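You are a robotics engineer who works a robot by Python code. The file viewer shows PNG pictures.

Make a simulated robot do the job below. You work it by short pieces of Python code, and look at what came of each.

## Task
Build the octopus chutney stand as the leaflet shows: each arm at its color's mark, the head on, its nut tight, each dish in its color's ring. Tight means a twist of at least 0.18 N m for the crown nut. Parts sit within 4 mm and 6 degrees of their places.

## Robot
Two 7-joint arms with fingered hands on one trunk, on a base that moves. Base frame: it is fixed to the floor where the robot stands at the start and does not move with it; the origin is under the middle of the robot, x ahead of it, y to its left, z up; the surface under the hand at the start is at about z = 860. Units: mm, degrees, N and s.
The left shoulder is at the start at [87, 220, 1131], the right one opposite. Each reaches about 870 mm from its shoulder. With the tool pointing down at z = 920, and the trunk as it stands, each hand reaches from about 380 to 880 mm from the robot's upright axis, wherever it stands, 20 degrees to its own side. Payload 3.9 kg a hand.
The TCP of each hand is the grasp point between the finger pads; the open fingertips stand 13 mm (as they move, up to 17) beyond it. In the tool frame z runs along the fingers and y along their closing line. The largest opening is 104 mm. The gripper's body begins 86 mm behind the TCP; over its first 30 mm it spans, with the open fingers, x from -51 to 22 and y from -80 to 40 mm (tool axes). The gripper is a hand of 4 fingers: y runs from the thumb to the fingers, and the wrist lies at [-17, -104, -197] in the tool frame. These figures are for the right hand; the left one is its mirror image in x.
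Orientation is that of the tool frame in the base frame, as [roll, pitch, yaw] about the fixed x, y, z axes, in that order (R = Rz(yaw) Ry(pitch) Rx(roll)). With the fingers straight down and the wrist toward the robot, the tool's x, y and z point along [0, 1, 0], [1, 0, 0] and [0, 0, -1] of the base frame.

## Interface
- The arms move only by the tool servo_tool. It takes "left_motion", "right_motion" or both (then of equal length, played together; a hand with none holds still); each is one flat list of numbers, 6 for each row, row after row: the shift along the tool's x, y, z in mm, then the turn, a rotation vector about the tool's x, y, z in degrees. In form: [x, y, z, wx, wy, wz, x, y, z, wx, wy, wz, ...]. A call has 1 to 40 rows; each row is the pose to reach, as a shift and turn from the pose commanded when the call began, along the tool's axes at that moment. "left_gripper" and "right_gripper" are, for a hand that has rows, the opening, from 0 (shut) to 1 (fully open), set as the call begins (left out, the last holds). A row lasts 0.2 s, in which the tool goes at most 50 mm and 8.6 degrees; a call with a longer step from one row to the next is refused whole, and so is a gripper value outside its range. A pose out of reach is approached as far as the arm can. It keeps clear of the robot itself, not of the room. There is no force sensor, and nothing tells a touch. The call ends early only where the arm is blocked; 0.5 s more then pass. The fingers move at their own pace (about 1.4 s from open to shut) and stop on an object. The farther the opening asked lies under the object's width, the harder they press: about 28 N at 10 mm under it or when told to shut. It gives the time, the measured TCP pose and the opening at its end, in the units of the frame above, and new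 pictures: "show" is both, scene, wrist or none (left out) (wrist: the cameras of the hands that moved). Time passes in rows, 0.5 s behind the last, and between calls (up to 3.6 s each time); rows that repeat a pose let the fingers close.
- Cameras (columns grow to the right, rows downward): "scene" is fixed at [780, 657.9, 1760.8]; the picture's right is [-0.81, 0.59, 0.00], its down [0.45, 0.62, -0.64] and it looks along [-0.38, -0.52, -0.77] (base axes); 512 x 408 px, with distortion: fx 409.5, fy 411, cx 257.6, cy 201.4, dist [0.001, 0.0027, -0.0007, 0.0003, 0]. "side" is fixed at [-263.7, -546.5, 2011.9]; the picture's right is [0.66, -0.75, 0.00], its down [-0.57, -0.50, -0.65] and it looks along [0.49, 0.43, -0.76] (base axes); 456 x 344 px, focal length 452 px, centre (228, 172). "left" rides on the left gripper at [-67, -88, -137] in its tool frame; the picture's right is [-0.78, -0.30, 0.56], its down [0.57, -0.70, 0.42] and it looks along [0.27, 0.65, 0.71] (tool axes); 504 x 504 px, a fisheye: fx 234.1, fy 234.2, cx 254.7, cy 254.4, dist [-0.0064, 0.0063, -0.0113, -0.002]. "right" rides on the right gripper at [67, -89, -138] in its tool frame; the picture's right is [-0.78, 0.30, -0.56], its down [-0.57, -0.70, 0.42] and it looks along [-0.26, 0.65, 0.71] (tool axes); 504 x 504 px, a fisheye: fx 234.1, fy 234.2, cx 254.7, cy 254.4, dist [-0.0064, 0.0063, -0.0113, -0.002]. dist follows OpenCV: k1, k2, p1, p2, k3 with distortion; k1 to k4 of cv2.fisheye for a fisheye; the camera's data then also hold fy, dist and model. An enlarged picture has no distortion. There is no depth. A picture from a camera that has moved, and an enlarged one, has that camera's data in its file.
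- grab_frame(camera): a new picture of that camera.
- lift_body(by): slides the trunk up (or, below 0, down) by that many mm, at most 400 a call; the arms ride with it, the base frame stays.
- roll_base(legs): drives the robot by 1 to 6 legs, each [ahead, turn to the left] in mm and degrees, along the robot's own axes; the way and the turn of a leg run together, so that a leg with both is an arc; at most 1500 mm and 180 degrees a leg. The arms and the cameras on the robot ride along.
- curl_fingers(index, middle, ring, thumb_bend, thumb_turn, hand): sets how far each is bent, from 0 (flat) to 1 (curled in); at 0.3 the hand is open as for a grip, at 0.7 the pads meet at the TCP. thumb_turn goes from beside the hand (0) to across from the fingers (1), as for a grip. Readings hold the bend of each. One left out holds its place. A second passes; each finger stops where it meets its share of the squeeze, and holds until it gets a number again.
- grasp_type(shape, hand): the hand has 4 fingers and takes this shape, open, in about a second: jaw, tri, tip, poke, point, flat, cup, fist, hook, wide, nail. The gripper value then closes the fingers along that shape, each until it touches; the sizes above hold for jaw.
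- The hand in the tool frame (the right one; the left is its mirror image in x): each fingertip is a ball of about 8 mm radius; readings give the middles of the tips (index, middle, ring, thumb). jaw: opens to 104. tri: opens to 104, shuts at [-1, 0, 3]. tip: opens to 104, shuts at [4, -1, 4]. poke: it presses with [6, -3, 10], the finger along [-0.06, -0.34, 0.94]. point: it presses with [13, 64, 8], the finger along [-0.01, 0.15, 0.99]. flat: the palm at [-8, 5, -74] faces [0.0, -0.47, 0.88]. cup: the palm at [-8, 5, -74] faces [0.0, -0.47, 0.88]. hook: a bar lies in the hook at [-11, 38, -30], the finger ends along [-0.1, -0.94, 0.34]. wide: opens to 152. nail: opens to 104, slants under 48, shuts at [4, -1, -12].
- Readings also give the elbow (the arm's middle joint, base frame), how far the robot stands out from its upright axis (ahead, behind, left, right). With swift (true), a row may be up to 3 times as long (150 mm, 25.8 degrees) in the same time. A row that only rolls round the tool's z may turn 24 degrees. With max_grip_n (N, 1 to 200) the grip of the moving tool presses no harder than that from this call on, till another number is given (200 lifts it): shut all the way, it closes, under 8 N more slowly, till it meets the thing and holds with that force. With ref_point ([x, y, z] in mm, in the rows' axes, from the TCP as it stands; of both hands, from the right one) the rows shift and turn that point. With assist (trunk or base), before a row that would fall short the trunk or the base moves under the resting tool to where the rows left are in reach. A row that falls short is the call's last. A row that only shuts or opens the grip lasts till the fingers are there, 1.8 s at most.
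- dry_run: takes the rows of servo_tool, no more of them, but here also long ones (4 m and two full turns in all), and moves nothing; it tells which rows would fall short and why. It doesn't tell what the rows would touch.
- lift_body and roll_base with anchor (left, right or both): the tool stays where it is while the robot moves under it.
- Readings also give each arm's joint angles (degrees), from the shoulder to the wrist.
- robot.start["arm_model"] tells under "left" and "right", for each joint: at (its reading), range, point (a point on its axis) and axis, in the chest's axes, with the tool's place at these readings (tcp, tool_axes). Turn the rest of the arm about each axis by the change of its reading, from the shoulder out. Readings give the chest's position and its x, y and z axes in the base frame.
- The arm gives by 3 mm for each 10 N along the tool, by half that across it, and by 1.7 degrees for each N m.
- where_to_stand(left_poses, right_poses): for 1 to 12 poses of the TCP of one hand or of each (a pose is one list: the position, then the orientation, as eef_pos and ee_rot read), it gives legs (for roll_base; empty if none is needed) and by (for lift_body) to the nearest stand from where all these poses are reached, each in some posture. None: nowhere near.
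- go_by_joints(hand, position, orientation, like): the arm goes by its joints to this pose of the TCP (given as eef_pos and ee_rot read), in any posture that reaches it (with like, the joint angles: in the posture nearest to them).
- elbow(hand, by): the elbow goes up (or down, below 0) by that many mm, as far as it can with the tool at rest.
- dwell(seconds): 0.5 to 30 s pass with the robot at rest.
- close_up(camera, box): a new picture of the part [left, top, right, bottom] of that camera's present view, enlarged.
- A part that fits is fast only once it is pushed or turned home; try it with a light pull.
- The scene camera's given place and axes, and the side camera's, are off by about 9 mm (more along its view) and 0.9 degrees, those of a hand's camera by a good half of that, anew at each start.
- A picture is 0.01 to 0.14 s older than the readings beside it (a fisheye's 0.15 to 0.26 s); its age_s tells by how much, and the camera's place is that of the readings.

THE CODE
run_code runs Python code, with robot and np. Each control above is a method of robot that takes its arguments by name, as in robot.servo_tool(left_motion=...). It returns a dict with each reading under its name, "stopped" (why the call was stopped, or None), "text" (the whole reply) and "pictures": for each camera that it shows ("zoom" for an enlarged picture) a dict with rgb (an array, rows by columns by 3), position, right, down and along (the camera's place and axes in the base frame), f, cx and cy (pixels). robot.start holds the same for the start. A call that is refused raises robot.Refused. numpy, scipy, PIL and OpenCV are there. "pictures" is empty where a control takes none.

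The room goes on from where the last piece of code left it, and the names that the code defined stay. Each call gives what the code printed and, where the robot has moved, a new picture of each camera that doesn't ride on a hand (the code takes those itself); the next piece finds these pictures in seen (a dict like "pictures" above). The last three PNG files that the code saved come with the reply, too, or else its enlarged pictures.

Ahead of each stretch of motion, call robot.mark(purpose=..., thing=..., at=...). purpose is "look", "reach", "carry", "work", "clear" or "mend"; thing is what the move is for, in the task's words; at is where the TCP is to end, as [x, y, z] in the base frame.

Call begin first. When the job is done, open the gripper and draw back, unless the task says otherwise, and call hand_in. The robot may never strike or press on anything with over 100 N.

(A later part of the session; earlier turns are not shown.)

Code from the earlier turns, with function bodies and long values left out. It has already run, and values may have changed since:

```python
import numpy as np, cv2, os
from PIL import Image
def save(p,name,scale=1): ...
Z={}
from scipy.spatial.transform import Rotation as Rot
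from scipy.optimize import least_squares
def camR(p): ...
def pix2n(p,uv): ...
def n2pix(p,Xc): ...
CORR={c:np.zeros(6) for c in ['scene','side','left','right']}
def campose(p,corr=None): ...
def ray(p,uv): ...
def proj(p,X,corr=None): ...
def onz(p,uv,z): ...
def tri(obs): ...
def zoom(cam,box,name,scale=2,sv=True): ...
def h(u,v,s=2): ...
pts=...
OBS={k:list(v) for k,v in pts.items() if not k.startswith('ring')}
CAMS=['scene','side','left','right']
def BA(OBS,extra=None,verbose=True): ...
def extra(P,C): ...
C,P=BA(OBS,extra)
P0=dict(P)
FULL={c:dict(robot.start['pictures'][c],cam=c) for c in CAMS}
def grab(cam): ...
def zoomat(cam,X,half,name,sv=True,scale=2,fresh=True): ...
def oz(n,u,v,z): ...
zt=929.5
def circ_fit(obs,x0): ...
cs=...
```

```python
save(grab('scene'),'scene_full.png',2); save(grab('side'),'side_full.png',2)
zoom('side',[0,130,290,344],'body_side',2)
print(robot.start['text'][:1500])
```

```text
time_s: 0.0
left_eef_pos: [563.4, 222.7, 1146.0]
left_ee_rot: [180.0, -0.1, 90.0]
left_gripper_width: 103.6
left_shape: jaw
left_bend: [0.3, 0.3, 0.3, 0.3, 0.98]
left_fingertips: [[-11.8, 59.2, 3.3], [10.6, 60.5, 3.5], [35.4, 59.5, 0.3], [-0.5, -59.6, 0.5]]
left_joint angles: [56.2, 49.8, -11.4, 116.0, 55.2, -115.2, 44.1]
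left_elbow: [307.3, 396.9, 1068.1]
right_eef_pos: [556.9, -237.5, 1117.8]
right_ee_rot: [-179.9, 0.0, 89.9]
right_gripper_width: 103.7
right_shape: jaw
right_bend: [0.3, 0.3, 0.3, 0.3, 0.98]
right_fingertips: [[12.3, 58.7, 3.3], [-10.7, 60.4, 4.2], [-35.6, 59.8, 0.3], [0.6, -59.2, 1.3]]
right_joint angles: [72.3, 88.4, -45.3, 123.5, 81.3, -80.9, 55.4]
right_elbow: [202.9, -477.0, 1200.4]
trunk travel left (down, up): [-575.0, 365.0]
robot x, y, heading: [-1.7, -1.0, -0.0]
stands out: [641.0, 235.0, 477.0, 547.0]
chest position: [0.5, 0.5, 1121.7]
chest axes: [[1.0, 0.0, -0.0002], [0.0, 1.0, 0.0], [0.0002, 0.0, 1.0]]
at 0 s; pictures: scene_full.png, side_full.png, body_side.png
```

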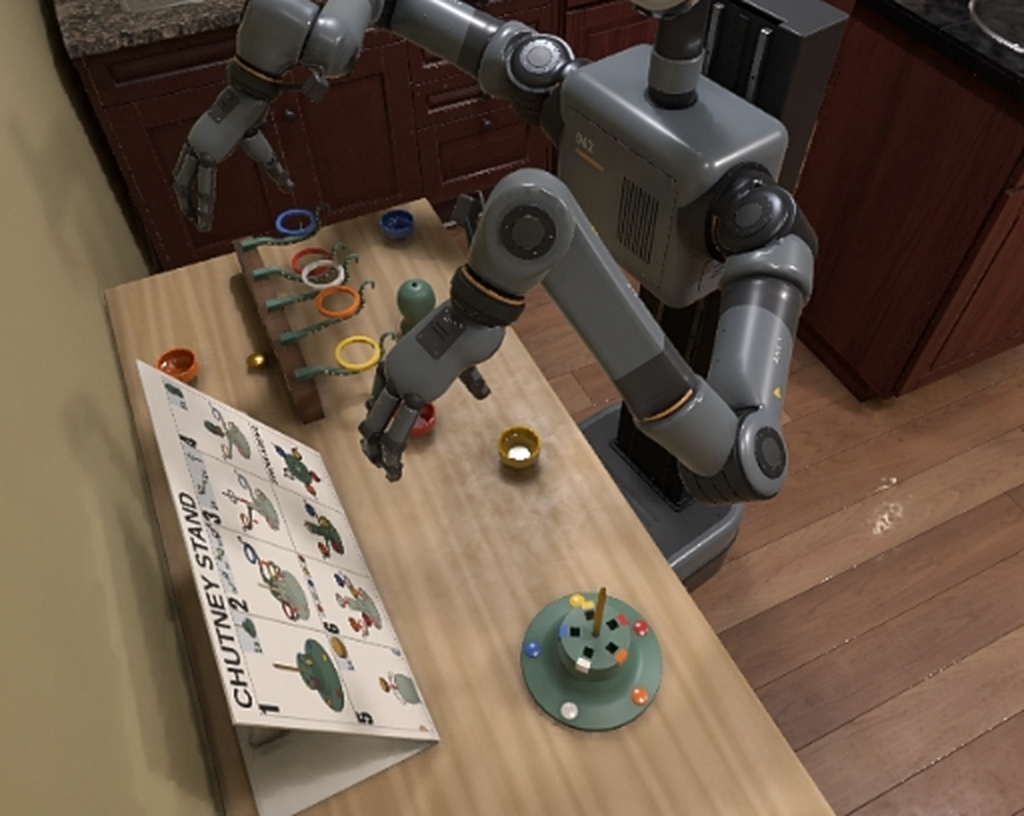

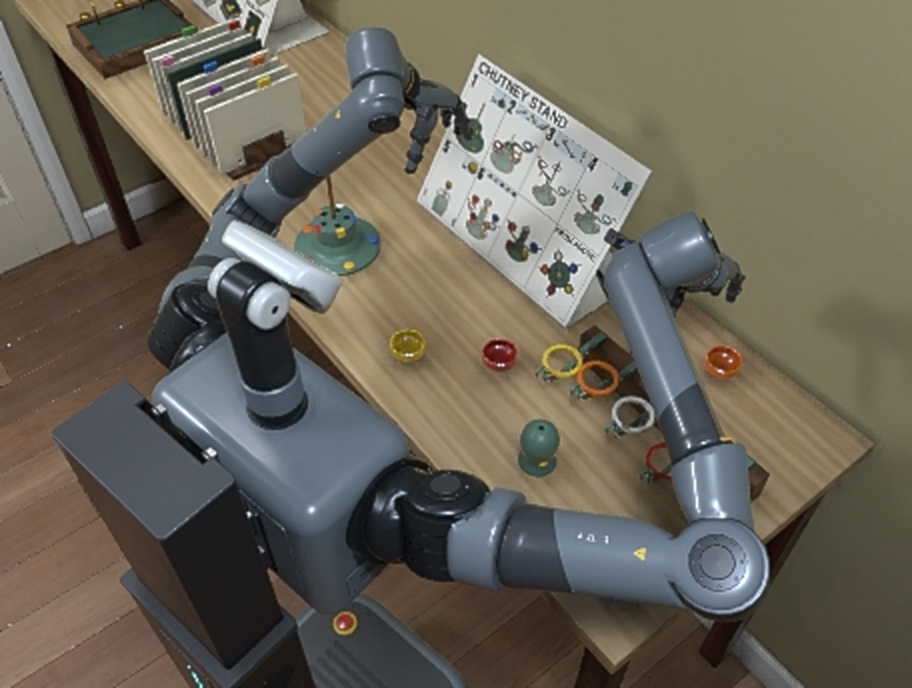

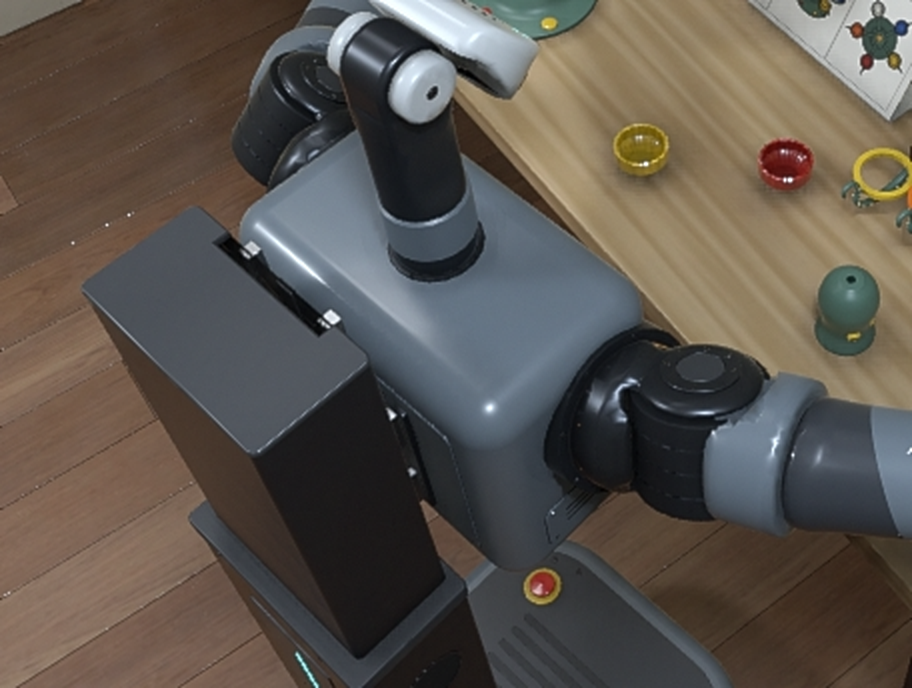

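```python
Z['scene_full']=FULL['scene']; Z['side_full']=FULL['side']
print('island floor corner',oz('scene_full',888,402,0),oz('scene_full',797,334,0),oz('scene_full',1022,345,0))
print('island top edge',oz('scene_full',865,0,900),oz('scene_full',1022,105,900))
print('cab top edge',oz('scene_full',70,57,900),oz('scene_full',235,22,900))
print('cab floor',oz('scene_full',440,215,0),oz('scene_full',550,180,0))
print('base platform',[oz('scene_full',*uv,200) for uv in [(742,515),(690,575),(585,425),(620,405)]],[oz('side_full',*uv,200) for uv in [(370,597),(462,685),(300,635)]])
print('legs',oz('side_full',130,247,0),oz('side_full',712,663,0),oz('side_full',612,668,860),oz('side_full',596,670,800))
print('binder',oz('side_full',232,178,860),oz('side_full',303,138,860))
AM=robot.start['arm_model']
def fk(side,q,links=False):
    m=AM[side]; R=np.eye(3); t=np.zeros(3); pts=[];axs=[]
    for i in range(7):
        a=np.array(m['axis'][i]);a/=np.linalg.norm(a); p=np.array(m['point'][i])
        pts.append(R@p+t); axs.append(R@a)
        th=np.radians(q[i]-m['at'][i]); K=np.array([[0,-a[2],a[1]],[a[2],0,-a[0]],[-a[1],a[0],0]])
        Ri=np.eye(3)+np.sin(th)*K+(1-np.cos(th))*K@K
        t=R@(p-Ri@p)+t; R=R@Ri
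    T=R@np.array(m['tcp'])+t; Rt=R@np.array(m['tool_axes']).T
    return (T,Rt,np.array(pts),np.array(axs)) if links else (T,Rt)
for s in ['left','right']:
    T,Rt,pp,ax=fk(s,AM[s]['at'],True); print(s,T,np.linalg.norm(pp[3]-pp[1]),np.linalg.norm(pp[5]-pp[3]))
T,Rt,pp,ax=fk('right',[0,0,0,0,0,0,0],True); print(T,Rt,pp,ax,sep='\n')
```

```text
island floor corner [-899.44  103.65    0.  ] [-896.13 -223.03    0.  ] [-1393.75   198.17     0.  ]
island top edge [-956.62 -387.59  900.  ] [-847.95   72.39  900.  ]
cab top edge [  571.14 -1197.02   900.  ] [  233.   -1136.26   900.  ]
cab floor [ -343.83 -1326.38     0.  ] [ -768.11 -1260.83     0.  ]
base platform [array([-182.64,  182.34,  200.  ]), array([ 12.25, 220.8 , 200.  ]), array([ -61.62, -217.84,  200.  ]), array([-170.17, -215.14,  200.  ])] [array([241.16, 140.9 , 200.  ]), array([ 230.65, -128.22,  200.  ]), array([ 86.39, 190.36, 200.  ])]
legs [ 632.44 1639.9     0.  ] [ 694.66 -471.23    0.  ] [ 193.66 -410.78  860.  ] [ 201.06 -389.08  800.  ]
binder [500.16 718.92 860.  ] [680.93 709.67 860.  ]
left [563.4 223.1  24.8] 290.651148286051 351.97617817119385
right [ 555.6 -237.    -4.2] 290.71659739340646 352.8368744901814
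[  35.01 -267.76 -849.81]
[[-0.   0.8 -0.6]
 [ 1.   0.  -0. ]
 [ 0.  -0.6 -0.8]]
[[  69.8  -153.5     0.1 ]
 [  69.76 -223.02    0.05]
 [  69.82 -223.07  -86.73]
 [  99.67 -223.06 -289.13]
 [  69.9  -223.05 -398.19]
 [  69.97 -284.57 -630.01]
 [  69.91 -284.6  -684.99]]
[[-0.   -0.96  0.3 ]
 [-1.   -0.   -0.  ]
 [ 0.    0.   -1.  ]
 [ 0.   -1.   -0.  ]
 [ 0.    0.   -1.  ]
 [ 0.   -1.   -0.  ]
 [ 0.    0.   -1.  ]]
at 0 s; pictures: none, as the robot has not moved
```

```python
def Rz(a): a=np.radians(a); return np.array([[np.cos(a),-np.sin(a),0],[np.sin(a),np.cos(a),0],[0,0,1]])
def Rdown(phi): # tool y at heading phi, z down
    return Rz(phi)@np.array([[0,1,0],[1,0,0],[0,0,-1.]]).T
def bfk(side,Q):
    m=AM[side]; N=len(Q); R=np.tile(np.eye(3),(N,1,1)); t=np.zeros((N,3)); PP=[];AX=[]
    for i in range(7):
        a=np.array(m['axis'][i],float);a/=np.linalg.norm(a); p=np.array(m['point'][i])
        PP.append(R@p+t); AX.append(R@a)
        th=np.radians(Q[:,i]-m['at'][i])[:,None,None]; K=np.array([[0,-a[2],a[1]],[a[2],0,-a[0]],[-a[1],a[0],0]])
        Ri=np.eye(3)+np.sin(th)*K+(1-np.cos(th))*(K@K)
        t=np.einsum('nij,nj->ni',R,p-Ri@p)+t; R=R@Ri
    return R@np.array(m['tcp'])+t, R@np.array(m['tool_axes']).T, np.stack(PP,1), np.stack(AX,1)
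def bik(side,Q,T,Rt,iters=60,null=0.0):
    rg=np.array(AM[side]['range']); lo,hi=rg[:,0],rg[:,1]; mid=(lo+hi)/2; hw=(hi-lo)/2
    Q=Q.copy()
    for it in range(iters):
        t,R,PP,AX=bfk(side,Q)
        e=np.c_[(T-t)/300,Rot.from_matrix(Rt@R.transpose(0,2,1)).as_rotvec()]
        J=np.concatenate([np.cross(AX,t[:,None]-PP)/300,AX],2).transpose(0,2,1)
        Ji=J.transpose(0,2,1)@np.linalg.inv(J@J.transpose(0,2,1)+1e-3*np.eye(6))
        dq=np.degrees(np.einsum('nij,nj->ni',Ji,e))
        if null and it<iters-8:
            g=-((Q-mid)/hw)**5*null
            dq+=g-np.einsum('nij,nj->ni',Ji@J,g)
        dq*=np.minimum(1,25/np.maximum(np.abs(dq).max(1,keepdims=True),1e-9))
        Q=np.clip(Q+dq,lo,hi)
    t,R,PP,AX=bfk(side,Q)
    err=np.linalg.norm(T-t,axis=1)+300*np.linalg.norm(Rot.from_matrix(Rt@R.transpose(0,2,1)).as_rotvec(),axis=1)
    marg=np.minimum(Q-lo,hi-Q).min(1)
    return Q,err,marg,PP
rng=np.random.default_rng(0)
def tochest(b,T,Rt):
    x,y,hd,lift=b; Rb=Rz(hd); return Rb.T@(np.array(T)-[x,y,1121.7+lift]),Rb.T@Rt
def best(side,b,poses,n=30):
    rg=np.array(AM[side]['range']); M=len(poses)
    Q=rng.uniform(rg[:,0]*.8,rg[:,1]*.8,(M*n,7))
    TT=[tochest(b,*p) for p in poses]
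    T=np.repeat([t[0] for t in TT],n,0); R=np.repeat([t[1] for t in TT],n,0)
    Q,err,marg,PP=bik(side,Q,T,R,70,null=8)
    out=[]
    for i in range(M):
        s=slice(i*n,(i+1)*n); sc=np.where(err[s]<2,marg[s],-err[s]); j=np.argmax(sc); out.append((sc[j],Q[s][j]))
    return out
def u(a): return np.array([np.cos(np.radians(a)),np.sin(np.radians(a)),0])
POST=np.array([503.5,419.3,928.3])
OUT=dict(b=-42.7,y=-114.7,r=173.4,o=101.3,w=29.3)
RK=169.6
blk=dict(y=P0['blocky'],o=P0['blocko'],w=P0['blockw'],b=P0['blockb']); blk['r']=(blk['w']+blk['b'])/2
def poses(side):
    s=90 if side=='right' else -90
    L=[(blk[k]+5*u(RK),Rdown(RK+s)) for k in 'byrow']
    L+=[(POST+33*u(OUT[k])+[0,0,12],Rdown(OUT[k]+s)) for k in 'byrow']
    return L
import time; t0=time.time()
for side,bs in [('right',[(0,0,0,250),(0,0,0,350),(0,0,45,250),(0,0,70,250),(50,100,45,250),(80,150,30,250),(80,200,45,300),(100,250,20,300),(100,400,0,300)]),('left',[(0,0,0,250),(0,0,-45,250),(0,0,-70,250),(60,-50,-30,300),(80,0,-45,300)])]:
    for b in bs:
        o=best(side,b,poses(side)); print(side,b,np.array([x[0] for x in o]).round(0))
print(time.time()-t0)
```

```text
right (0, 0, 0, 250) [  34.   25.   35.   28.   31. -116. -279. -435. -402. -242.]
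right (0, 0, 0, 350) [  46.   -9.   42.   24.   38. -172. -457. -480. -413. -263.]
right (0, 0, 45, 250) [  36.   35.   40.   37.   45.   58.   36. -117. -107.   37.]
right (0, 0, 70, 250) [40. 38. 36. 34. 33. 42. 34. 21. -7. 64.]
right (50, 100, 45, 250) [35. 42. 34. 43. 36. 41. 32. 22. 25. 58.]
right (80, 150, 30, 250) [38. 37. 39. 40. 44. 42. 34. 16. 22. 58.]
right (80, 200, 45, 300) [48. 48. 46. 44. 43. 33. 33. 31. 42. 63.]
right (100, 250, 20, 300) [56. 45. 52. 48. 51. 40. 34. 22. 28. 56.]
right (100, 400, 0, 300) [-19.  48.  53.  50.  49.  36.  31.  25.  29.  54.]
left (0, 0, 0, 250) [-398.  -35. -354. -134. -222.   19.   25.   39.   41.   56.]
left (0, 0, -45, 250) [-56.  31.  13.  27.  23.  38.  39.  30.  35.  45.]
left (0, 0, -70, 250) [23. 38. 27. 33. 28. 23. 41. 38. 29. 20.]
left (60, -50, -30, 300) [-83.  30. -10.  30.  25.  40.  50.  32.  33.  53.]
left (80, 0, -45, 300) [-48.  31.   9.  33.  25.  50.  43.  23.  32.  48.]
5.086838483810425
at 0 s; pictures: none, as the robot has not moved
```

```python
def simpath(side,b,q0,way,step=30,dphi=6,null=4):
    # way: list of (pos,phi)
    Q=np.array([q0],float); log=[]
    for (p0,f0),(p1,f1) in zip(way[:-1],way[1:]):
        n=int(max(np.linalg.norm(np.array(p1)-p0)/step,abs(f1-f0)/dphi,1))+1
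        for s in np.linspace(0,1,n+1)[1:]:
            T,R=tochest(b,np.array(p0)*(1-s)+np.array(p1)*s,Rdown(f0*(1-s)+f1*s))
            Qn,err,marg,PP=bik(side,Q,T[None],R[None],12,null=null)
            log.append((err[0],marg[0],np.abs(Qn-Q).max())); Q=Qn
    L=np.array(log); return Q[0],L[:,0].max(),L[:,1].min(),L[:,2].max(),PP[0]
TG=dict(b=47.3,y=-24.7,r=-96.6,o=-168.7,w=119.3)
def evalstand(b,TG=TG,verbose=True):
    x,y,hd,lift=b
    p0=Rz(hd)@np.array([555.6,-237,0])+[x,y,1117.5+lift]; q=AM['right']['at']; f=hd; p=p0
    for k in 'byrow':
        g=blk[k]+5*u(RK); t=POST+33*u(OUT[k])+[0,0,12]
        q,e1,m1,j1,PP=simpath('right',b,q,[(p,f),(g+[0,0,120],-100.4),(g,-100.4)]); qa=q; ea=PP[3]
        q,e2,m2,j2,PP=simpath('right',b,q,[(g,-100.4),(g+[0,0,120],-100.4),(t+[0,0,130],TG[k]),(t,TG[k])]); qb=q; eb=PP[3]
        q,_,_,_,_=simpath('right',b,q,[(t,TG[k]),(t+[0,0,130],TG[k])]); p=t+[0,0,130]; f=TG[k]
        print(k,'err %.0f %.0f marg %.0f %.0f jump %.0f %.0f'%(e1,e2,m1,m2,j1,j2),qa.round(0),qb.round(0),ea.round(0),eb.round(0))
t0=time.time()
for b in [(100,250,20,300),(80,200,45,300),(130,300,0,300)]:
    print(b); evalstand(b)
print(time.time()-t0)
```

```text
(100, 250, 20, 300)
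b err 60 71 marg 0 0 jump 6 8 [ 21.  96. -98.  85.  57. -38. 151.] [ 35.  42. -83. 107.   3. -52.  71.] [ 105. -512.    6.] [ 240. -379. -183.]
y err 0 20 marg 1 0 jump 5 9 [ -11.   55.  -24.  104.   24. -100.  146.] [  56.   22. -102.  102.   31. -100.  151.] [  47. -452. -178.] [ 323. -266. -154.]
r err 62 294 marg 0 0 jump 6 33 [ 11.  97. -79.  96.  52. -51. 156.] [  26.  -18.  -46.   58.    2. -115.  171.] [  95. -513.    7.] [ 195. -105. -237.]
o err 210 628 marg 0 0 jump 6 8 [ -2.  -3.  34.  92. -38. -86.  88.] [  41.  -23.   41.   62.  -48. -115.  172.] [  82. -223. -290.] [ 254. -105. -200.]
w err 579 0 marg 0 2 jump 8 5 [  2.  -1.  48.  87. -39. -78.  78.] [ 29.  22. -49.  88.  65. -66. -54.] [ 102. -238. -289.] [ 235. -297. -232.]
(80, 200, 45, 300)
b err 214 134 marg 0 0 jump 22 34 [-29.  97. -75.  85.  55. -18. 172.] [ 39.  65. -94. 114.  -3. -51. 103.] [  29. -511.   17.] [ 217. -458.  -98.]
y err 97 75 marg 0 0 jump 8 9 [ 16. 102. -89. 117.  58. -58. 172.] [  44.   43.  -91.  110.   30. -103.  158.] [  91. -511.   33.] [ 273. -374. -154.]
r err 173 268 marg 0 0 jump 19 44 [   1.  103. -103.   98.   49.  -25.  172.] [ 105.   -5. -147.   77.  164.  -57.  172.] [  65. -511.   38.] [348. -82.  29.]
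o err 1025 399 marg 0 0 jump 88 32 [  40.  104. -126.  113.   53.  -45.  172.] [  89.   15. -142.   55.  164.  -71.  172.] [  95. -508.   51.] [ 378. -196.  -15.]
w err 897 65 marg 0 0 jump 79 15 [  30.  105. -124.  107.   50.  -34.  172.] [ 57.  63. -94. 103.  96. -20. -38.] [  83. -509.   50.] [ 273. -434.  -54.]
(130, 300, 0, 300)
b err 0 0 marg 9 1 jump 6 7 [ 24.  79. -74.  74.  50. -55. 129.] [ 36.  29. -86. 103.   7. -50.  54.] [ 152. -496.  -64.] [ 252. -320. -210.]
y err 32 47 marg 0 0 jump 4 8 [   5.   35.  -28.   92.    4. -102.  126.] [ -6.  -7. -63.  85. -45. -86.  88.] [ 120. -377. -242.] [  55. -160. -283.]
r err 0 205 marg 13 0 jump 6 9 [  8.  14.  28.  71. -28. -75.  79.] [  19.  -23.  -58.   52.   -9. -115.  162.] [ 140. -304. -271.] [ 156.  -82. -240.]
o err 180 517 marg 0 0 jump 8 9 [  5.  -1.  17.  83. -39. -84.  87.] [  25.  -23.    6.   51.  -33. -115.  172.] [ 125. -228. -286.] [ 201. -102. -233.]
w err 474 0 marg 0 7 jump 9 5 [  9.   2.  28.  78. -38. -78.  80.] [ 38.  11. -62.  81.  69. -67. -60.] [ 142. -248. -281.] [ 268. -230. -220.]
13.605363607406616
at 0 s; pictures: none, as the robot has not moved
```

```python
def branches(side,b,poses,names,n=80):
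    rg=np.array(AM[side]['range']); M=len(poses)
    Q=rng.uniform(rg[:,0]*.9,rg[:,1]*.9,(M*n,7))
    TT=[tochest(b,*p) for p in poses]
    T=np.repeat([t[0] for t in TT],n,0); R=np.repeat([t[1] for t in TT],n,0)
    Q,err,marg,PP=bik(side,Q,T,R,90,null=8)
    for i in range(M):
        s=slice(i*n,(i+1)*n); line=names[i]+': '
        for sg in (-1,1):
            ok=(err[s]<2)&(np.sign(Q[s][:,5])==sg)
            if ok.any():
                j=np.argmax(np.where(ok,marg[s],-1)); line+=' | m%3.0f %s el%s'%(marg[s][j],Q[s][j].round(0).astype(int),PP[s][j][3].round(0).astype(int))
            else: line+=' | none'
        print(line)
nm=['rack '+k for k in 'byrow']+['stand '+k for k in 'byrow']
for side,b in [('right',(100,250,20,300)),('right',(130,300,0,330)),('right',(80,200,45,330)),('left',(80,-100,-30,330)),('left',(60,-50,-60,330))]:
    print(side,b); branches(side,b,poses(side),nm)
```

```text
right (100, 250, 20, 300)
rack b:  | m 43 [ -5  20  49  71 -19 -71  75] el[  64 -344 -264] | m 55 [  -1   92  -60   63 -105   43  -64] el[  82 -513  -14]
rack y:  | m 21 [ -5  -1  19  93 -36 -94  99] el[  70 -228 -291] | m 43 [  48   82  -96   91 -115   72  -25] el[ 195 -489  -17]
rack r:  | m 36 [ -7  13  42  82 -23 -78  81] el[  56 -308 -278] | m 52 [  14   95  -73   76 -112   50  -50] el[ 105 -512    1]
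rack o:  | m 24 [-19  63 -20 103  28 -91 144] el[  21 -474 -139] | m 47 [  38   89  -89   90 -117   65  -32] el[ 156 -503   -5]
rack w:  | m 29 [ -7   6  35  89 -28 -83  86] el[  58 -273 -286] | m 50 [  39   93  -97   84 -113   55  -38] el[ 141 -506   10]
stand b:  | m 40 [  2  19 -49 104  -3 -58  28] el[ 101 -294 -280] | m  9 [  65   42  -97  101 -155   45 -101] el[ 337 -343  -74]
stand y:  | m 20 [ -1  -3 -53  87 -39 -94  97] el[  85 -185 -288] | m 32 [  84   11 -115   85 -119   79  -30] el[ 372 -176  -39]
stand r:  | m 15 [  74    3 -103   72   93  -94 -157] el[ 349 -147  -95] | m 22 [  74    0 -107   47  -85   93    1] el[ 345 -132  -95]
stand o:  | m 29 [  62    8  -79   57  101  -86 -115] el[ 338 -186 -134] | m 28 [  68    5 -103   33  -54   82   40] el[ 343 -165 -119]
stand w:  | m 54 [ 41  32 -65  90  78 -53 -49] el[ 280 -327 -182] | m 57 [ 56  34 -89  68 -61  39 100] el[ 324 -320 -126]
right (130, 300, 0, 330)
rack b:  | m 52 [ 11  66 -48  64  37 -60 120] el[ 132 -477 -128] | m 44 [  32   73  -76   46 -115   48  -75] el[ 186 -480  -80]
rack y:  | m 25 [  3   2   2  79 -34 -89 102] el[ 116 -236 -287] | m 43 [  59   60 -102   77 -118   72  -33] el[ 284 -424  -58]
rack r:  | m 45 [  8  65 -44  77  32 -70 127] el[ 122 -475 -136] | m 49 [  46   74  -96   61 -115   52  -59] el[ 213 -476  -50]
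rack o:  | m 29 [ 16  61 -55  91  30 -85 143] el[ 152 -460 -148] | m 43 [  54   68  -98   76 -121   67  -40] el[ 251 -452  -52]
rack w:  | m 36 [  9  62 -45  85  28 -79 133] el[ 126 -467 -149] | m 44 [  49   72  -95   70 -120   60  -48] el[ 226 -469  -49]
stand b:  | m 47 [ 25  24 -78  97   4 -48  43] el[ 206 -305 -246] | m 10 [  59   27  -93   91 -154   40 -122] el[ 334 -283 -131]
stand y:  | m 24 [  8   1 -74  83 -29 -91 102] el[ 119 -197 -286] | m 19 [  81   -4 -115   79 -128   78  -37] el[ 345 -110  -73]
stand r:  | m  6 [  68  -17 -107   60   83  -96 -166] el[ 293  -68 -129] | m  3 [  66  -20 -102   34 -104   96   -9] el[ 281  -57 -134]
stand o:  | none | none
stand w:  | m 38 [ 54  15 -83  77  90 -48 -60] el[ 321 -230 -163] | m 36 [ 60  13 -97  54 -56  44  89] el[ 333 -214 -146]
right (80, 200, 45, 330)
rack b:  | m 40 [-26  17  60  68  -6 -66  85] el[ -53 -326 -245] | m 52 [-12  90 -95  60 -59  15 -70] el[  39 -511  -24]
rack y:  | m 22 [-21   2  31  97 -22 -93 110] el[ -14 -243 -278] | m 53 [  25   94  -93   91 -106   55  -16] el[ 117 -511    1]
rack r:  | m 34 [ 17  11 111  74 -50 -55  55] el[ 152 -302 -268] | m 52 [-14  95 -78  72 -92  27 -42] el[  50 -513   -1]
rack o:  | m 22 [-19  -1  45  94 -24 -85  98] el[  -8 -236 -280] | m 51 [ -10   96  -62   88 -109   50  -23] el[  66 -514    4]
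rack w:  | m 28 [-24   5  48  89 -16 -80  96] el[ -38 -264 -268] | m 49 [  -7   98  -75   82 -102   38  -29] el[  65 -514    9]
stand b:  | m 38 [-14  17 -28 106  -9 -52  31] el[  21 -294 -278] | none
stand y:  | m 22 [ -7  -1 -34  90 -40 -93 103] el[  58 -203 -290] | m 34 [  72   33 -112   90 -124   81  -22] el[ 358 -298  -64]
stand r:  | m 21 [  64   27  -98   81   91  -89 -151] el[ 348 -278 -107] | m 29 [  68   24 -106   57  -81   86    8] el[ 355 -259  -98]
stand o:  | m 36 [  50   34  -71   71  101  -79 -110] el[ 309 -328 -145] | m 44 [  60   33 -100   49  -50   71   44] el[ 333 -312 -116]
stand w:  | m 50 [  8  29 -25  94  59 -65 -55] el[ 140 -349 -253] | m 69 [ 34  54 -70  75 -67  35 103] el[ 229 -425 -143]
left (80, -100, -30, 330)
rack b:  | none | none
rack y:  | m 13 [   3  -10   -9   78  -41 -102  120] el[ 112  169 -283] | m 34 [  65   42 -107   76 -107   81  -13] el[334 349 -75]
rack r:  | m 10 [  41  -12  -43   36    7 -105  156] el[ 257  119 -204] | m 21 [  66   -2  -97   23 -105   91  -27] el[ 327  135 -131]
rack o:  | m 10 [  10  -13  -14   68  -38 -105  129] el[ 146  149 -271] | m 32 [  69   30 -109   66 -100   83  -13] el[355 286 -84]
rack w:  | m  8 [  21  -15  -20   55  -29 -107  139] el[ 190  132 -251] | m 28 [  69   17 -105   50  -98   87  -17] el[ 355  223 -104]
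stand b:  | m 18 [ -14   63   -1   47   98  -95 -154] el[  47  481 -132] | m 30 [  11   77 -105   32   -1   82   -7] el[100 497 -92]
stand y:  | m 31 [ 31   9 103  69 -69 -84 106] el[ 225  287 -241] | m 54 [  7  92 -78  69 -69  61 -25] el[ 90 513 -15]
stand r:  | m 25 [-30   2  42  98 -14 -65  74] el[ -62  246 -260] | m 28 [ -22  100  -53   93 -136   39  -28] el[ 56 512  24]
stand o:  | m 38 [ -25   95  -71   70  -92  -33 -134] el[ 34 512   4] | m 45 [-18  98 -75  92 119  36  11] el[ 47 513  13]
stand w:  | m 38 [ -28   51   34   50  101  -77 -105] el[ -27  452 -153] | m 43 [-11  81 -85  45  39  66  28] el[ 37 503 -74]
left (60, -50, -60, 330)
rack b:  | m 13 [  42  -10   19   32  -36 -102  150] el[ 278  154 -200] | m 26 [ 63  22 -99  28 -89  89 -20] el[ 344  257 -122]
rack y:  | m 12 [  -5  -11   20   91  -41 -101  117] el[  74  179 -287] | m 40 [  45   74  -94   89 -106   75   -7] el[211 476 -52]
rack r:  | m  9 [  25  -13   18   57  -42 -106  139] el[ 210  153 -248] | m 32 [  63   40 -104   54  -88   83  -11] el[333 339 -91]
rack o:  | m 11 [   3  -12   17   83  -43 -104  124] el[ 112  170 -283] | m 36 [  53   64  -98   81 -101   79   -6] el[259 443 -66]
rack w:  | m  8 [  13  -15   19   72  -46 -105  130] el[ 160  155 -269] | m 33 [ 58  53 -99  70 -96  82  -7] el[298 399 -81]
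stand b:  | m  3 [ -35   51   33   24   89  -98 -169] el[ -52  449 -140] | m 17 [ -25   61 -128   19   61   93  -19] el[ -51  456 -131]
stand y:  | m 24 [  6  18 115  66 -48 -91 107] el[  89  338 -266] | m 44 [-22  93 -94  73 -14  39 -54] el[ 22 510  -7]
stand r:  | m 42 [ -24   93 -102   93  -15  -24 -112] el[ 16 510  -1] | m 14 [ -34   93  -72   90 -150   24   17] el[ 10 509   0]
stand o:  | m 31 [ -35   77 -101   61  -63  -58 -121] el[-44 487 -57] | m 31 [-35  79 -90  81 126  59  35] el[-36 491 -52]
stand w:  | none | none
at 0 s; pictures: none, as the robot has not moved
```

```python
TG=dict(b=47.3,y=-24.7,r=-96.6,o=-168.7,w=-240.7)
def evalstand2(b,TG=TG,keys='byrwo',pr=True):
    g=blk[keys[0]]+5*u(RK); T,R=tochest(b,g+[0,0,120],Rdown(-100.4))
    q=bik('right',np.array([[20,80,-85,65,-100,40,-60.]]),T[None],R[None],80,null=6)[0][0]
    p=g+[0,0,120]; f=-100.4; out=[]
    for k in keys:
        g=blk[k]+5*u(RK); t=POST+33*u(OUT[k])+[0,0,12]
        q,e1,m1,j1,PP=simpath('right',b,q,[(p,f),(g+[0,0,120],-100.4),(g,-100.4)],40,8); qa=q; ea=PP[3]
        q,e2,m2,j2,PP=simpath('right',b,q,[(g,-100.4),(g+[0,0,120],-100.4),(t+[0,0,130],TG[k]),(t,TG[k])],40,8); qb=q; eb=PP[3]
        q,_,_,_,_=simpath('right',b,q,[(t,TG[k]),(t+[0,0,130],TG[k])]); p=t+[0,0,130]; f=TG[k]
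        if pr: print(k,'err %.0f %.0f marg %.0f %.0f jump %.0f %.0f'%(e1,e2,m1,m2,j1,j2),qa.round(0).astype(int),qb.round(0).astype(int),ea.round(0).astype(int),eb.round(0).astype(int))
for b in [(100,250,20,300),(90,220,35,330),(110,260,28,330),(80,200,45,330),(120,200,35,280)]:
    print(b); evalstand2(b)
```

```text
(100, 250, 20, 300)
b err 0 0 marg 32 1 jump 6 10 [   9   94  -75   64 -101   40  -63] [  46   44  -77  102 -156   49 -121] [  96 -513   -8] [ 285 -374 -140]
y err 0 0 marg 11 11 jump 8 7 [  39   82  -84   92 -118   75  -27] [  79   14 -109   86 -125   84  -33] [ 180 -494  -29] [ 370 -196  -59]
r err 0 0 marg 11 10 jump 10 10 [  44   94 -112   75 -105   43  -47] [  74    0 -106   47  -86   93    1] [ 141 -506   16] [ 344 -133  -97]
w err 0 0 marg 18 25 jump 9 11 [  49   92 -110   84 -111   52  -37] [ 54  34 -86  68 -64  41 101] [ 155 -503   16] [ 320 -321 -133]
o err 0 0 marg 23 16 jump 11 9 [  43   89  -95   90 -116   64  -31] [ 64   5 -92  32 -66  85  41] [ 162 -501   -1] [ 337 -167 -131]
(90, 220, 35, 330)
b err 0 2 marg 33 0 jump 6 20 [ -7  92 -82  60 -84  26 -60] [  32   52  -67  103 -163   49 -115] [  59 -513  -20] [ 226 -419 -153]
y err 0 0 marg 9 7 jump 8 6 [  17   88  -72   91 -116   67  -21] [  67   27 -103   87 -132   87  -30] [ 119 -509  -28] [ 353 -274  -96]
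r err 0 0 marg 9 10 jump 10 9 [  25   95 -111   73  -95   30  -41] [ 65  13 -99  51 -91  92   5] [ 106 -512    0] [ 347 -209 -121]
w err 0 0 marg 19 28 jump 9 12 [  31   95 -108   82 -105   41  -30] [ 45  46 -81  71 -63  35 101] [ 118 -510    8] [ 276 -384 -141]
o err 0 0 marg 31 20 jump 12 9 [  21   94  -87   88 -112   54  -24] [ 55  19 -82  39 -72  81  45] [ 114 -511   -2] [ 328 -251 -151]
(110, 260, 28, 330)
b err 0 14 marg 34 0 jump 6 17 [ -2  90 -79  55 -87  29 -67] [  32   50  -69  106 -164   49 -119] [  70 -512  -30] [ 227 -414 -160]
y err 0 0 marg 7 7 jump 8 7 [  19   86  -71   91 -120   69  -25] [  68   23 -106   91 -134   88  -29] [ 127 -507  -35] [ 356 -254  -96]
r err 0 0 marg 9 9 jump 10 9 [  29   93 -111   70  -97   31  -46] [  67   11 -101   56  -92   91    7] [ 118 -510   -4] [ 347 -195 -119]
w err 0 0 marg 20 31 jump 8 12 [  35   93 -108   80 -108   42  -34] [ 45  43 -82  74 -67  36 101] [ 129 -509    4] [ 281 -373 -144]
o err 0 0 marg 31 19 jump 12 8 [  26   92  -89   87 -115   55  -28] [ 56  18 -85  45 -73  81  47] [ 125 -509   -7] [ 328 -244 -152]
(80, 200, 45, 330)
b err 0 22 marg 34 0 jump 9 36 [-15  90 -91  60 -61  16 -69] [  22   58  -57  106 -164   50 -113] [  35 -511  -24] [ 180 -449 -149]
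y err 0 0 marg 7 5 jump 9 7 [   0   93  -63   91 -111   61  -18] [  59   38  -96   92 -136   90  -30] [  84 -513  -11] [ 327 -335 -109]
r err 0 0 marg 7 8 jump 15 11 [  11   95 -111   72  -84   21  -42] [ 61  25 -93  57 -94  92   8] [  81 -514   -3] [ 341 -272 -123]
w err 0 0 marg 19 26 jump 8 13 [  20   97 -108   82  -98   33  -28] [ 39  56 -78  76 -59  31 100] [  95 -513   11] [ 241 -427 -128]
o err 0 0 marg 26 23 jump 12 8 [   9   97  -84   88 -106   47  -21] [ 50  31 -75  47 -73  80  48] [  88 -513    9] [ 309 -315 -153]
(120, 200, 35, 280)
b err 0 148 marg 21 0 jump 7 20 [-10 104 -81  78 -93  25 -48] [  34   51  -64  112 -161   59 -116] [  64 -510   44] [ 233 -417 -150]
y err 0 0 marg 1 2 jump 8 8 [  21   97  -76  105 -114   70  -15] [  76   24 -106   92 -123   90  -26] [ 112 -511   17] [ 370 -246  -56]
r err 8 0 marg 0 6 jump 13 9 [  32  107 -115   89 -107   34  -32] [  73   14 -101   58  -84   94   11] [  86 -508   58] [ 361 -200  -88]
w err 0 0 marg 11 16 jump 9 13 [  38  106 -112   98 -112   46  -24] [ 51  49 -84  82 -70  33 115] [  93 -507   59] [ 291 -390 -110]
o err 0 0 marg 20 17 jump 12 8 [  23  104  -87  104 -114   58  -19] [ 59  23 -83  52 -70  81  55] [  98 -509   45] [ 339 -265 -129]
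at 0 s; pictures: none, as the robot has not moved
```

```python
zoomat('left',POST,24,'hub_left0',sv=False)
zoomat('scene',POST,24,'hub_scene0',sv=False)
zoomat('side',POST,20,'hub_side0',sv=False)
zoomat('right',blk['b'],30,'blkb_right0',sv=False)
zoomat('right',blk['w'],30,'blkw_right0',sv=False)
zoomat('right',[379,-144,915],34,'head_right0',sv=False)
zoomat('scene',[379,-144,915],28,'head_scene0',sv=False)
S=robot.start
def show(r,side='right'):
    print('t',r['time_s'],'stop',r['stopped'],'pos',r[side+'_eef_pos'],'rot',r[side+'_ee_rot'],'w',r[side+'_gripper_width'])
    print('  q',r[side+'_joint angles'],'chest',r['chest position'],'base',r['robot x, y, heading'])
    print('  tips',r[side+'_fingertips'],'bend',r[side+'_bend'])
robot.mark(purpose='reach',thing='blue arm',at=[528,-392,931])
S=robot.grasp_type(shape='tri',hand='right'); show(S)
zoomat('scene',[557,-237,1170],60,'hand_scene')
zoomat('right',[557,-237,1130],75,'hand_right')
```

```text
t 0.9 stop None pos [556.9, -237.5, 1117.8] rot [-179.9, 0.0, 89.9] w 103.8
  q [72.3, 88.4, -45.3, 123.5, 81.3, -80.9, 55.4] chest [0.5, 0.5, 1121.7] base [-1.7, -1.0, -0.0]
  tips [[12.3, 58.7, 3.3], [-10.7, 60.4, 4.2], [-29.8, -6.5, -51.9], [0.6, -59.2, 1.3]] bend [0.3, 0.3, 0.93, 0.3, 0.98]
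at 1 s; pictures: scene, side, hand_scene.png, hand_right.png
```

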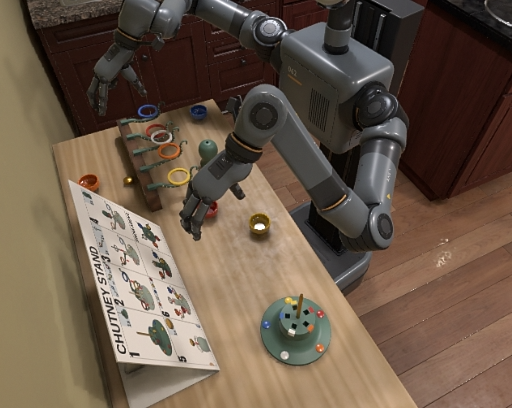

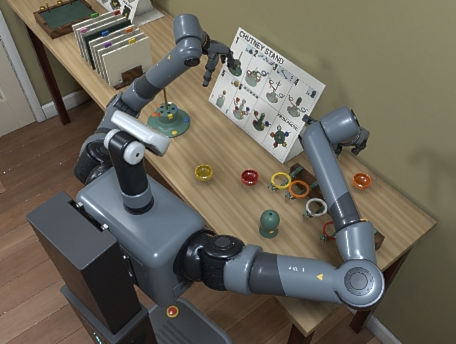

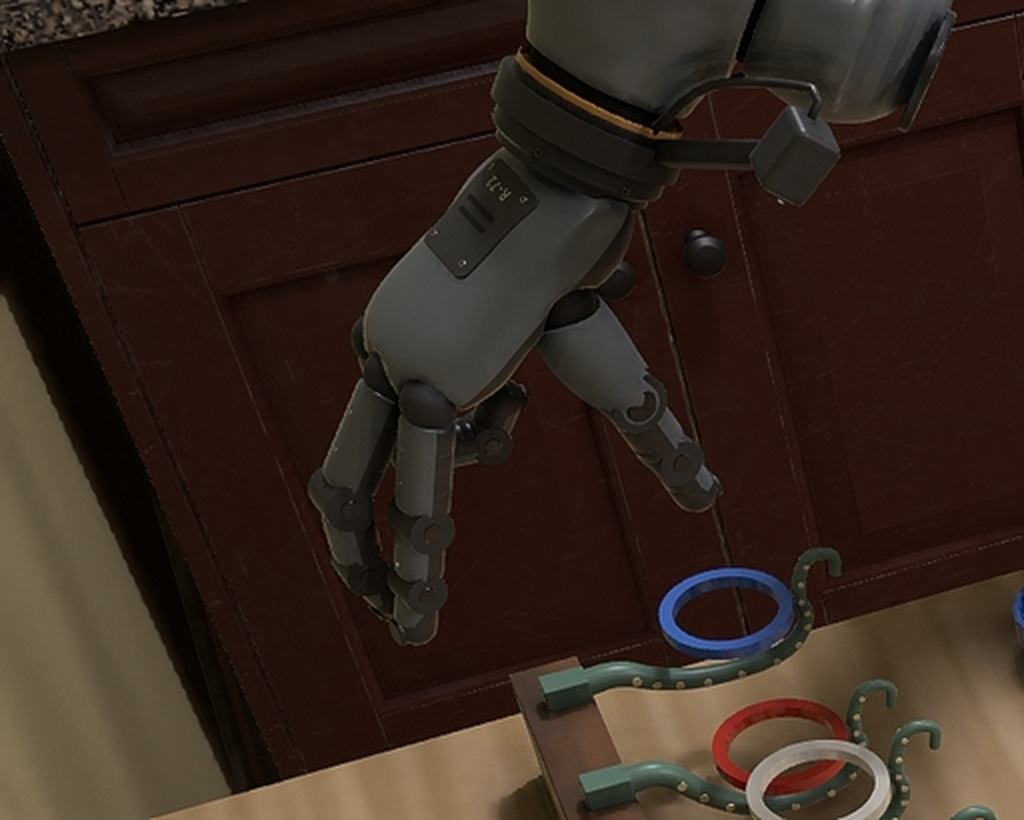

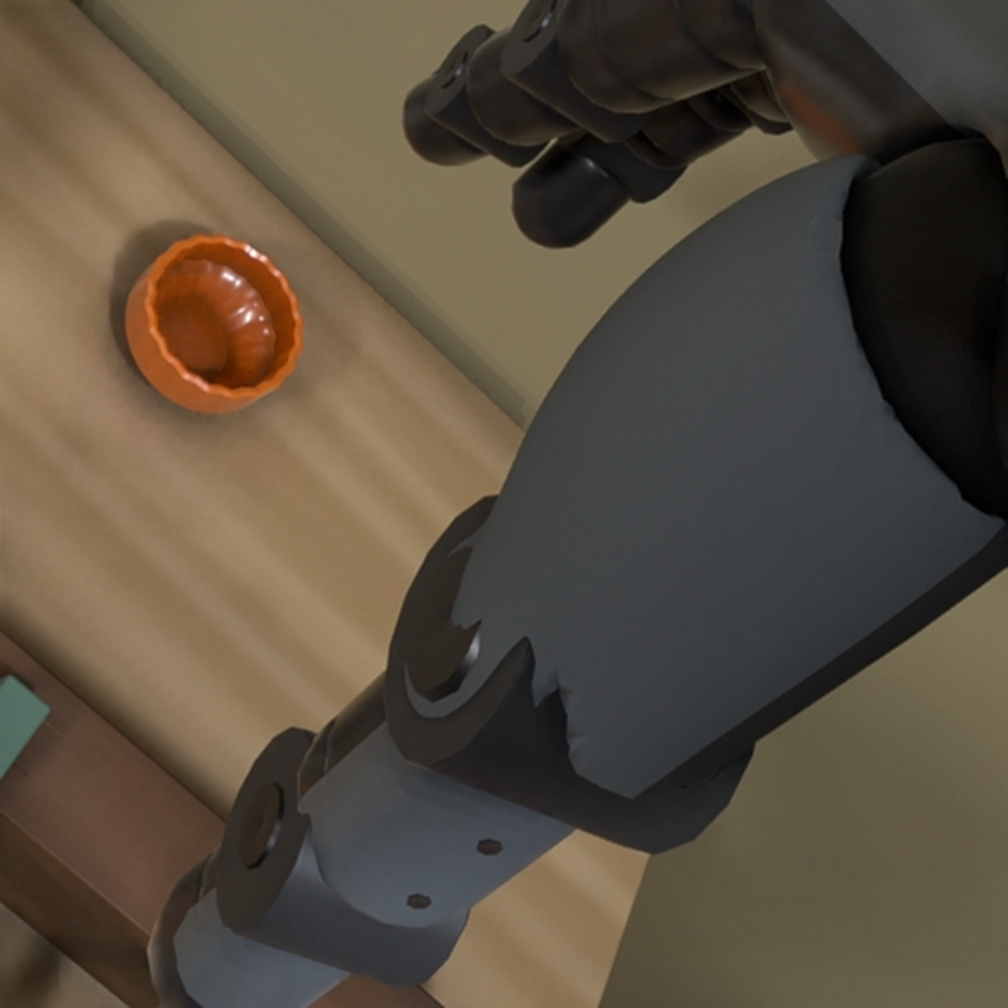

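```python
from PIL import ImageDraw
def pose(r,side='right'):
    return np.array(r[side+'_eef_pos'],float),Rot.from_euler('xyz',r[side+'_ee_rot'],degrees=True).as_matrix()
def tipsw(r,side='right'):
    t,R=pose(r,side); return np.array(r[side+'_fingertips'])@R.T+t
def overlay(name,polys=(),balls=(),out=None,scale=2,pts=(),crop=None):
    p=Z[name]; im=Image.fromarray(p['rgb']); im=im.resize((im.width*scale,im.height*scale),Image.LANCZOS); d=ImageDraw.Draw(im)
    f=lambda uv:[tuple((x+.5)*scale-.5) for x in uv]
    for i,P_ in enumerate(polys): d.line(f(proj(p,np.array(P_))),fill=[(255,0,255),(0,255,255),(255,255,0),(255,80,80)][i%4] if len(polys)<5 else (255,0,255),width=1)
    o,_=campose(p)
    for c,r in balls:
        v=c-o; v/=np.linalg.norm(v); a=np.cross(v,[0,0,1]); a/=np.linalg.norm(a); b=np.cross(v,a); th=np.linspace(0,2*np.pi,40)
        d.line(f(proj(p,c+r*(np.outer(np.cos(th),a)+np.outer(np.sin(th),b)))),fill=(0,255,0),width=1)
    for X in pts:
        x,y=f(proj(p,X))[0]; d.line([(x-6,y),(x+6,y)],fill=(255,255,0)); d.line([(x,y-6),(x,y+6)],fill=(255,255,0))
    if crop: im=im.crop(crop)
    im.save((out or name+'_ov')+'.png')
tw=tipsw(S)
zoomat('scene',tw[[0,3]].mean(0),27,'tips_scene',sv=False); overlay('tips_scene',balls=[(c,8) for c in tw])
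zoomat('right',tw[0],30,'tipi_right',sv=False); overlay('tipi_right',balls=[(c,8) for c in tw])
zoomat('right',tw[3],30,'tipt_right',sv=False); overlay('tipt_right',balls=[(c,8) for c in tw])
```

```text
at 1 s; pictures: tips_scene_ov.png, tipi_right_ov.png, tipt_right_ov.png
```

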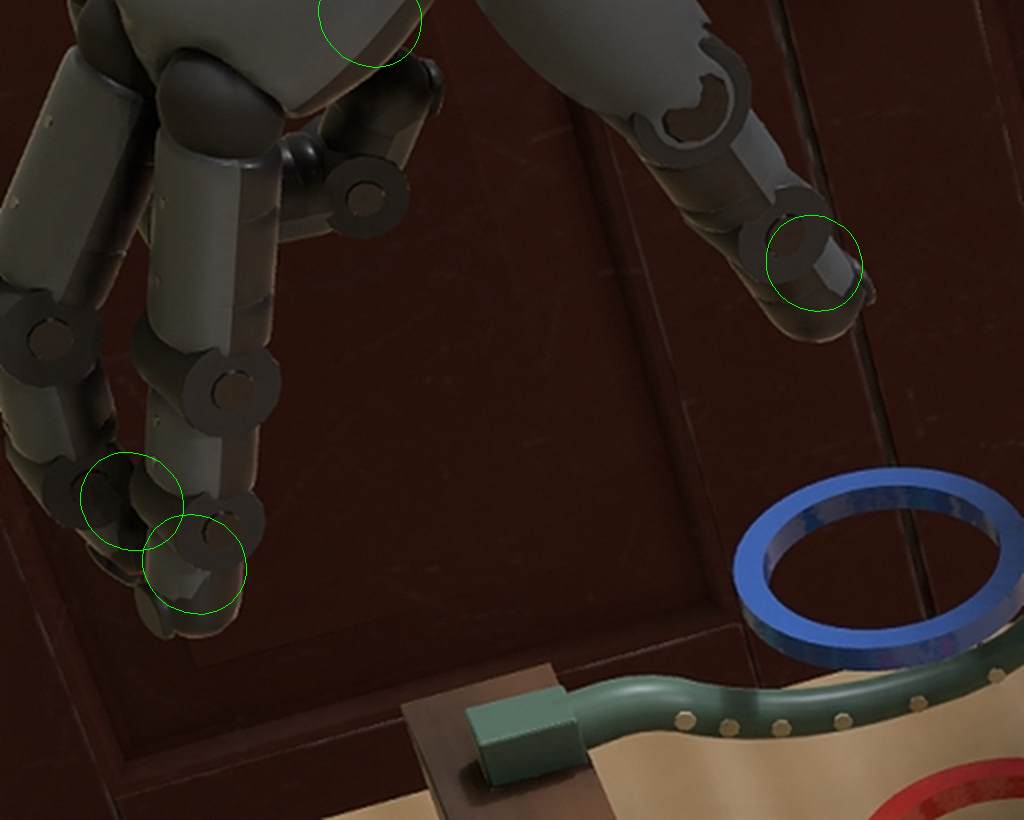

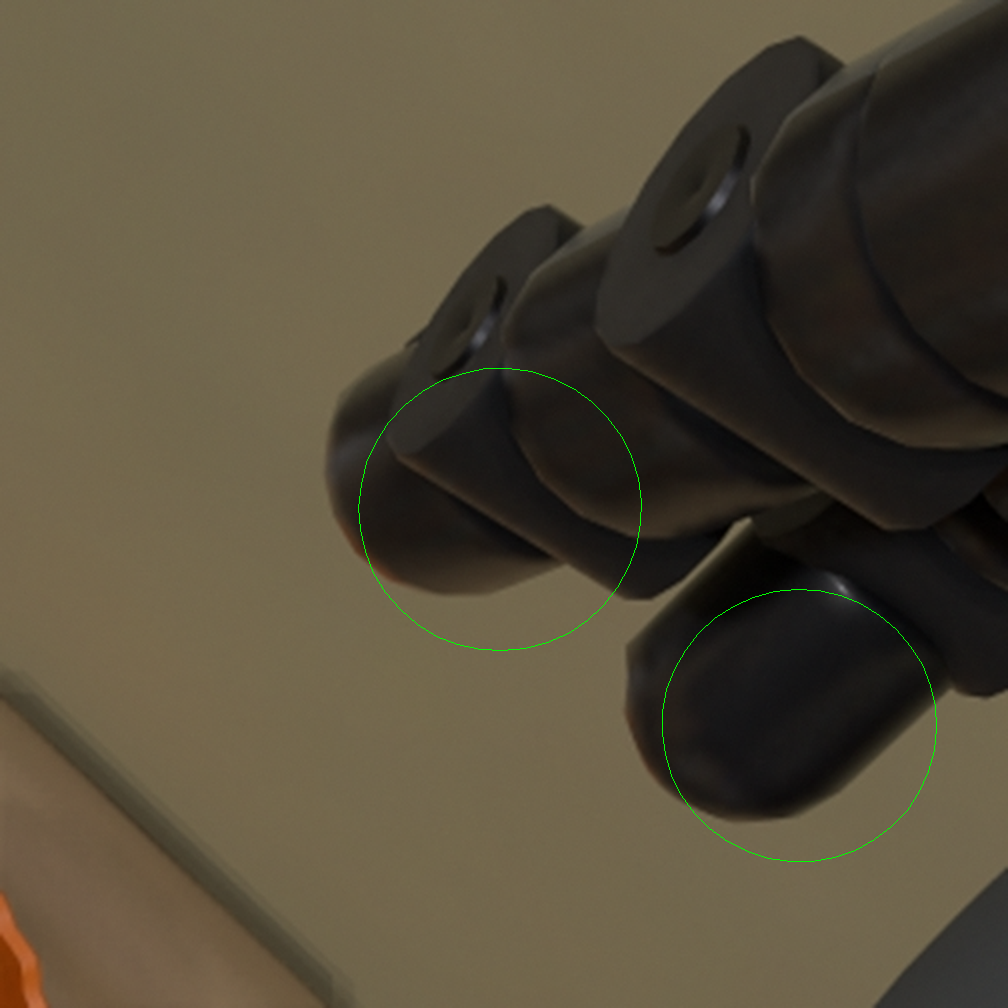

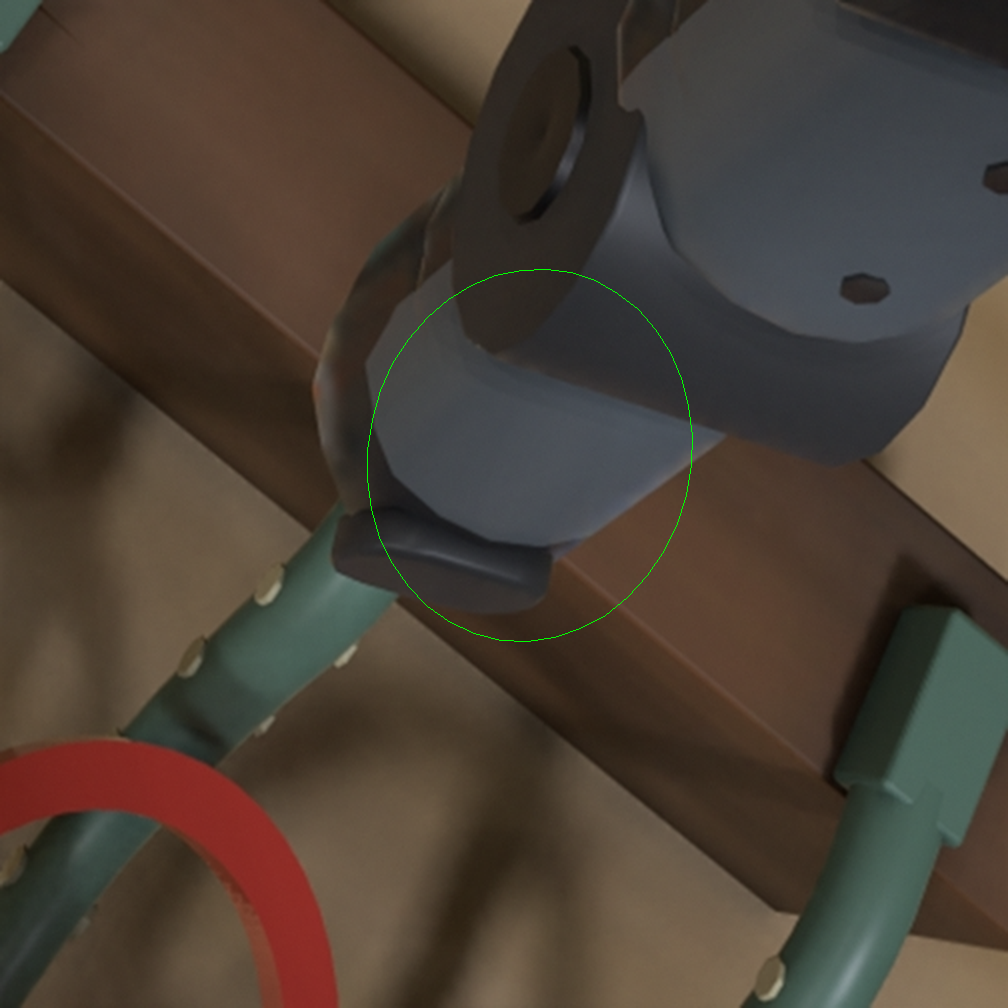

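```python
S_tips0=S
def simlegs(legs,s=(0,0,0)):
    x,y,hd=s
    for a,t in legs:
        tr=np.radians(t); c=a if abs(t)<1e-6 else 2*a/tr*np.sin(tr/2)
        x+=c*np.cos(np.radians(hd+t/2)); y+=c*np.sin(np.radians(hd+t/2)); hd+=t
    return x,y,hd
legs=[[30,70],[220,0],[42,-48]]
print(simlegs(legs))
robot.mark(purpose='reach',thing='blue arm',at=[528,-392,931])
S=robot.lift_body(by=320); show(S)
S=robot.roll_base(legs=legs); show(S); show(S,'left'); print(S['text'][-600:])
```

```text
(np.float64(126.64881164112049), np.float64(252.2257763755349), 22)
t 5.2 stop None pos [556.5, -237.2, 1436.8] rot [-179.9, 0.0, 89.9] w 103.7
  q [72.3, 88.4, -45.2, 123.4, 81.5, -81.0, 55.3] chest [1.0, -0.1, 1439.9] base [-1.7, -1.0, -0.0]
  tips [[12.3, 58.7, 3.3], [-10.7, 60.4, 4.2], [-30.2, -7.2, -54.5], [0.6, -59.2, 1.3]] bend [0.3, 0.3, 0.95, 0.3, 0.98]
t 12.8 stop None pos [734.2, 251.0, 1438.5] rot [179.9, -0.1, 112.6] w 103.7
  q [72.4, 88.2, -45.1, 123.2, 81.4, -81.2, 55.3] chest [129.4, 256.2, 1440.5] base [131.1, 254.6, 22.7]
  tips [[12.3, 58.7, 3.3], [-10.7, 60.4, 4.2], [-30.2, -7.2, -54.5], [0.6, -59.2, 1.3]] bend [0.3, 0.3, 0.95, 0.3, 0.98]
t 12.8 stop None pos [565.0, 678.3, 1466.9] rot [179.9, 0.0, 112.7] w 103.6
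  q [56.5, 49.8, -11.4, 115.8, 55.3, -115.3, 44.1] chest [129.4, 256.2, 1440.5] base [131.1, 254.6, 22.7]
  tips [[-11.8, 59.2, 3.3], [10.6, 60.5, 3.5], [35.4, 59.5, 0.3], [-0.5, -59.6, 0.5]] bend [0.3, 0.3, 0.3, 0.3, 0.98]
734.2, 251.0, 1438.5]
right_ee_rot: [179.9, -0.1, 112.6]
right_gripper_width: 103.7
right_shape: tri
right_bend: [0.3, 0.3, 0.95, 0.3, 0.98]
right_fingertips: [[12.3, 58.7, 3.3], [-10.7, 60.4, 4.2], [-30.2, -7.2, -54.5], [0.6, -59.2, 1.3]]
right_joint angles: [72.4, 88.2, -45.1, 123.2, 81.4, -81.2, 55.3]
right_elbow: [504.5, -106.9, 1518.4]
trunk travel left (down, up): [-893.0, 47.0]
robot x, y, heading: [131.1, 254.6, 22.7]
stands out: [641.0, 243.0, 476.0, 546.0]
chest position: [129.4, 256.2, 1440.5]
chest axes: [[0.9228, 0.3853, -0.0001], [-0.3853, 0.9228, 0.0003], [0.0002, -0.0003, 1.0]]
at 13 s; pictures: scene, side
```

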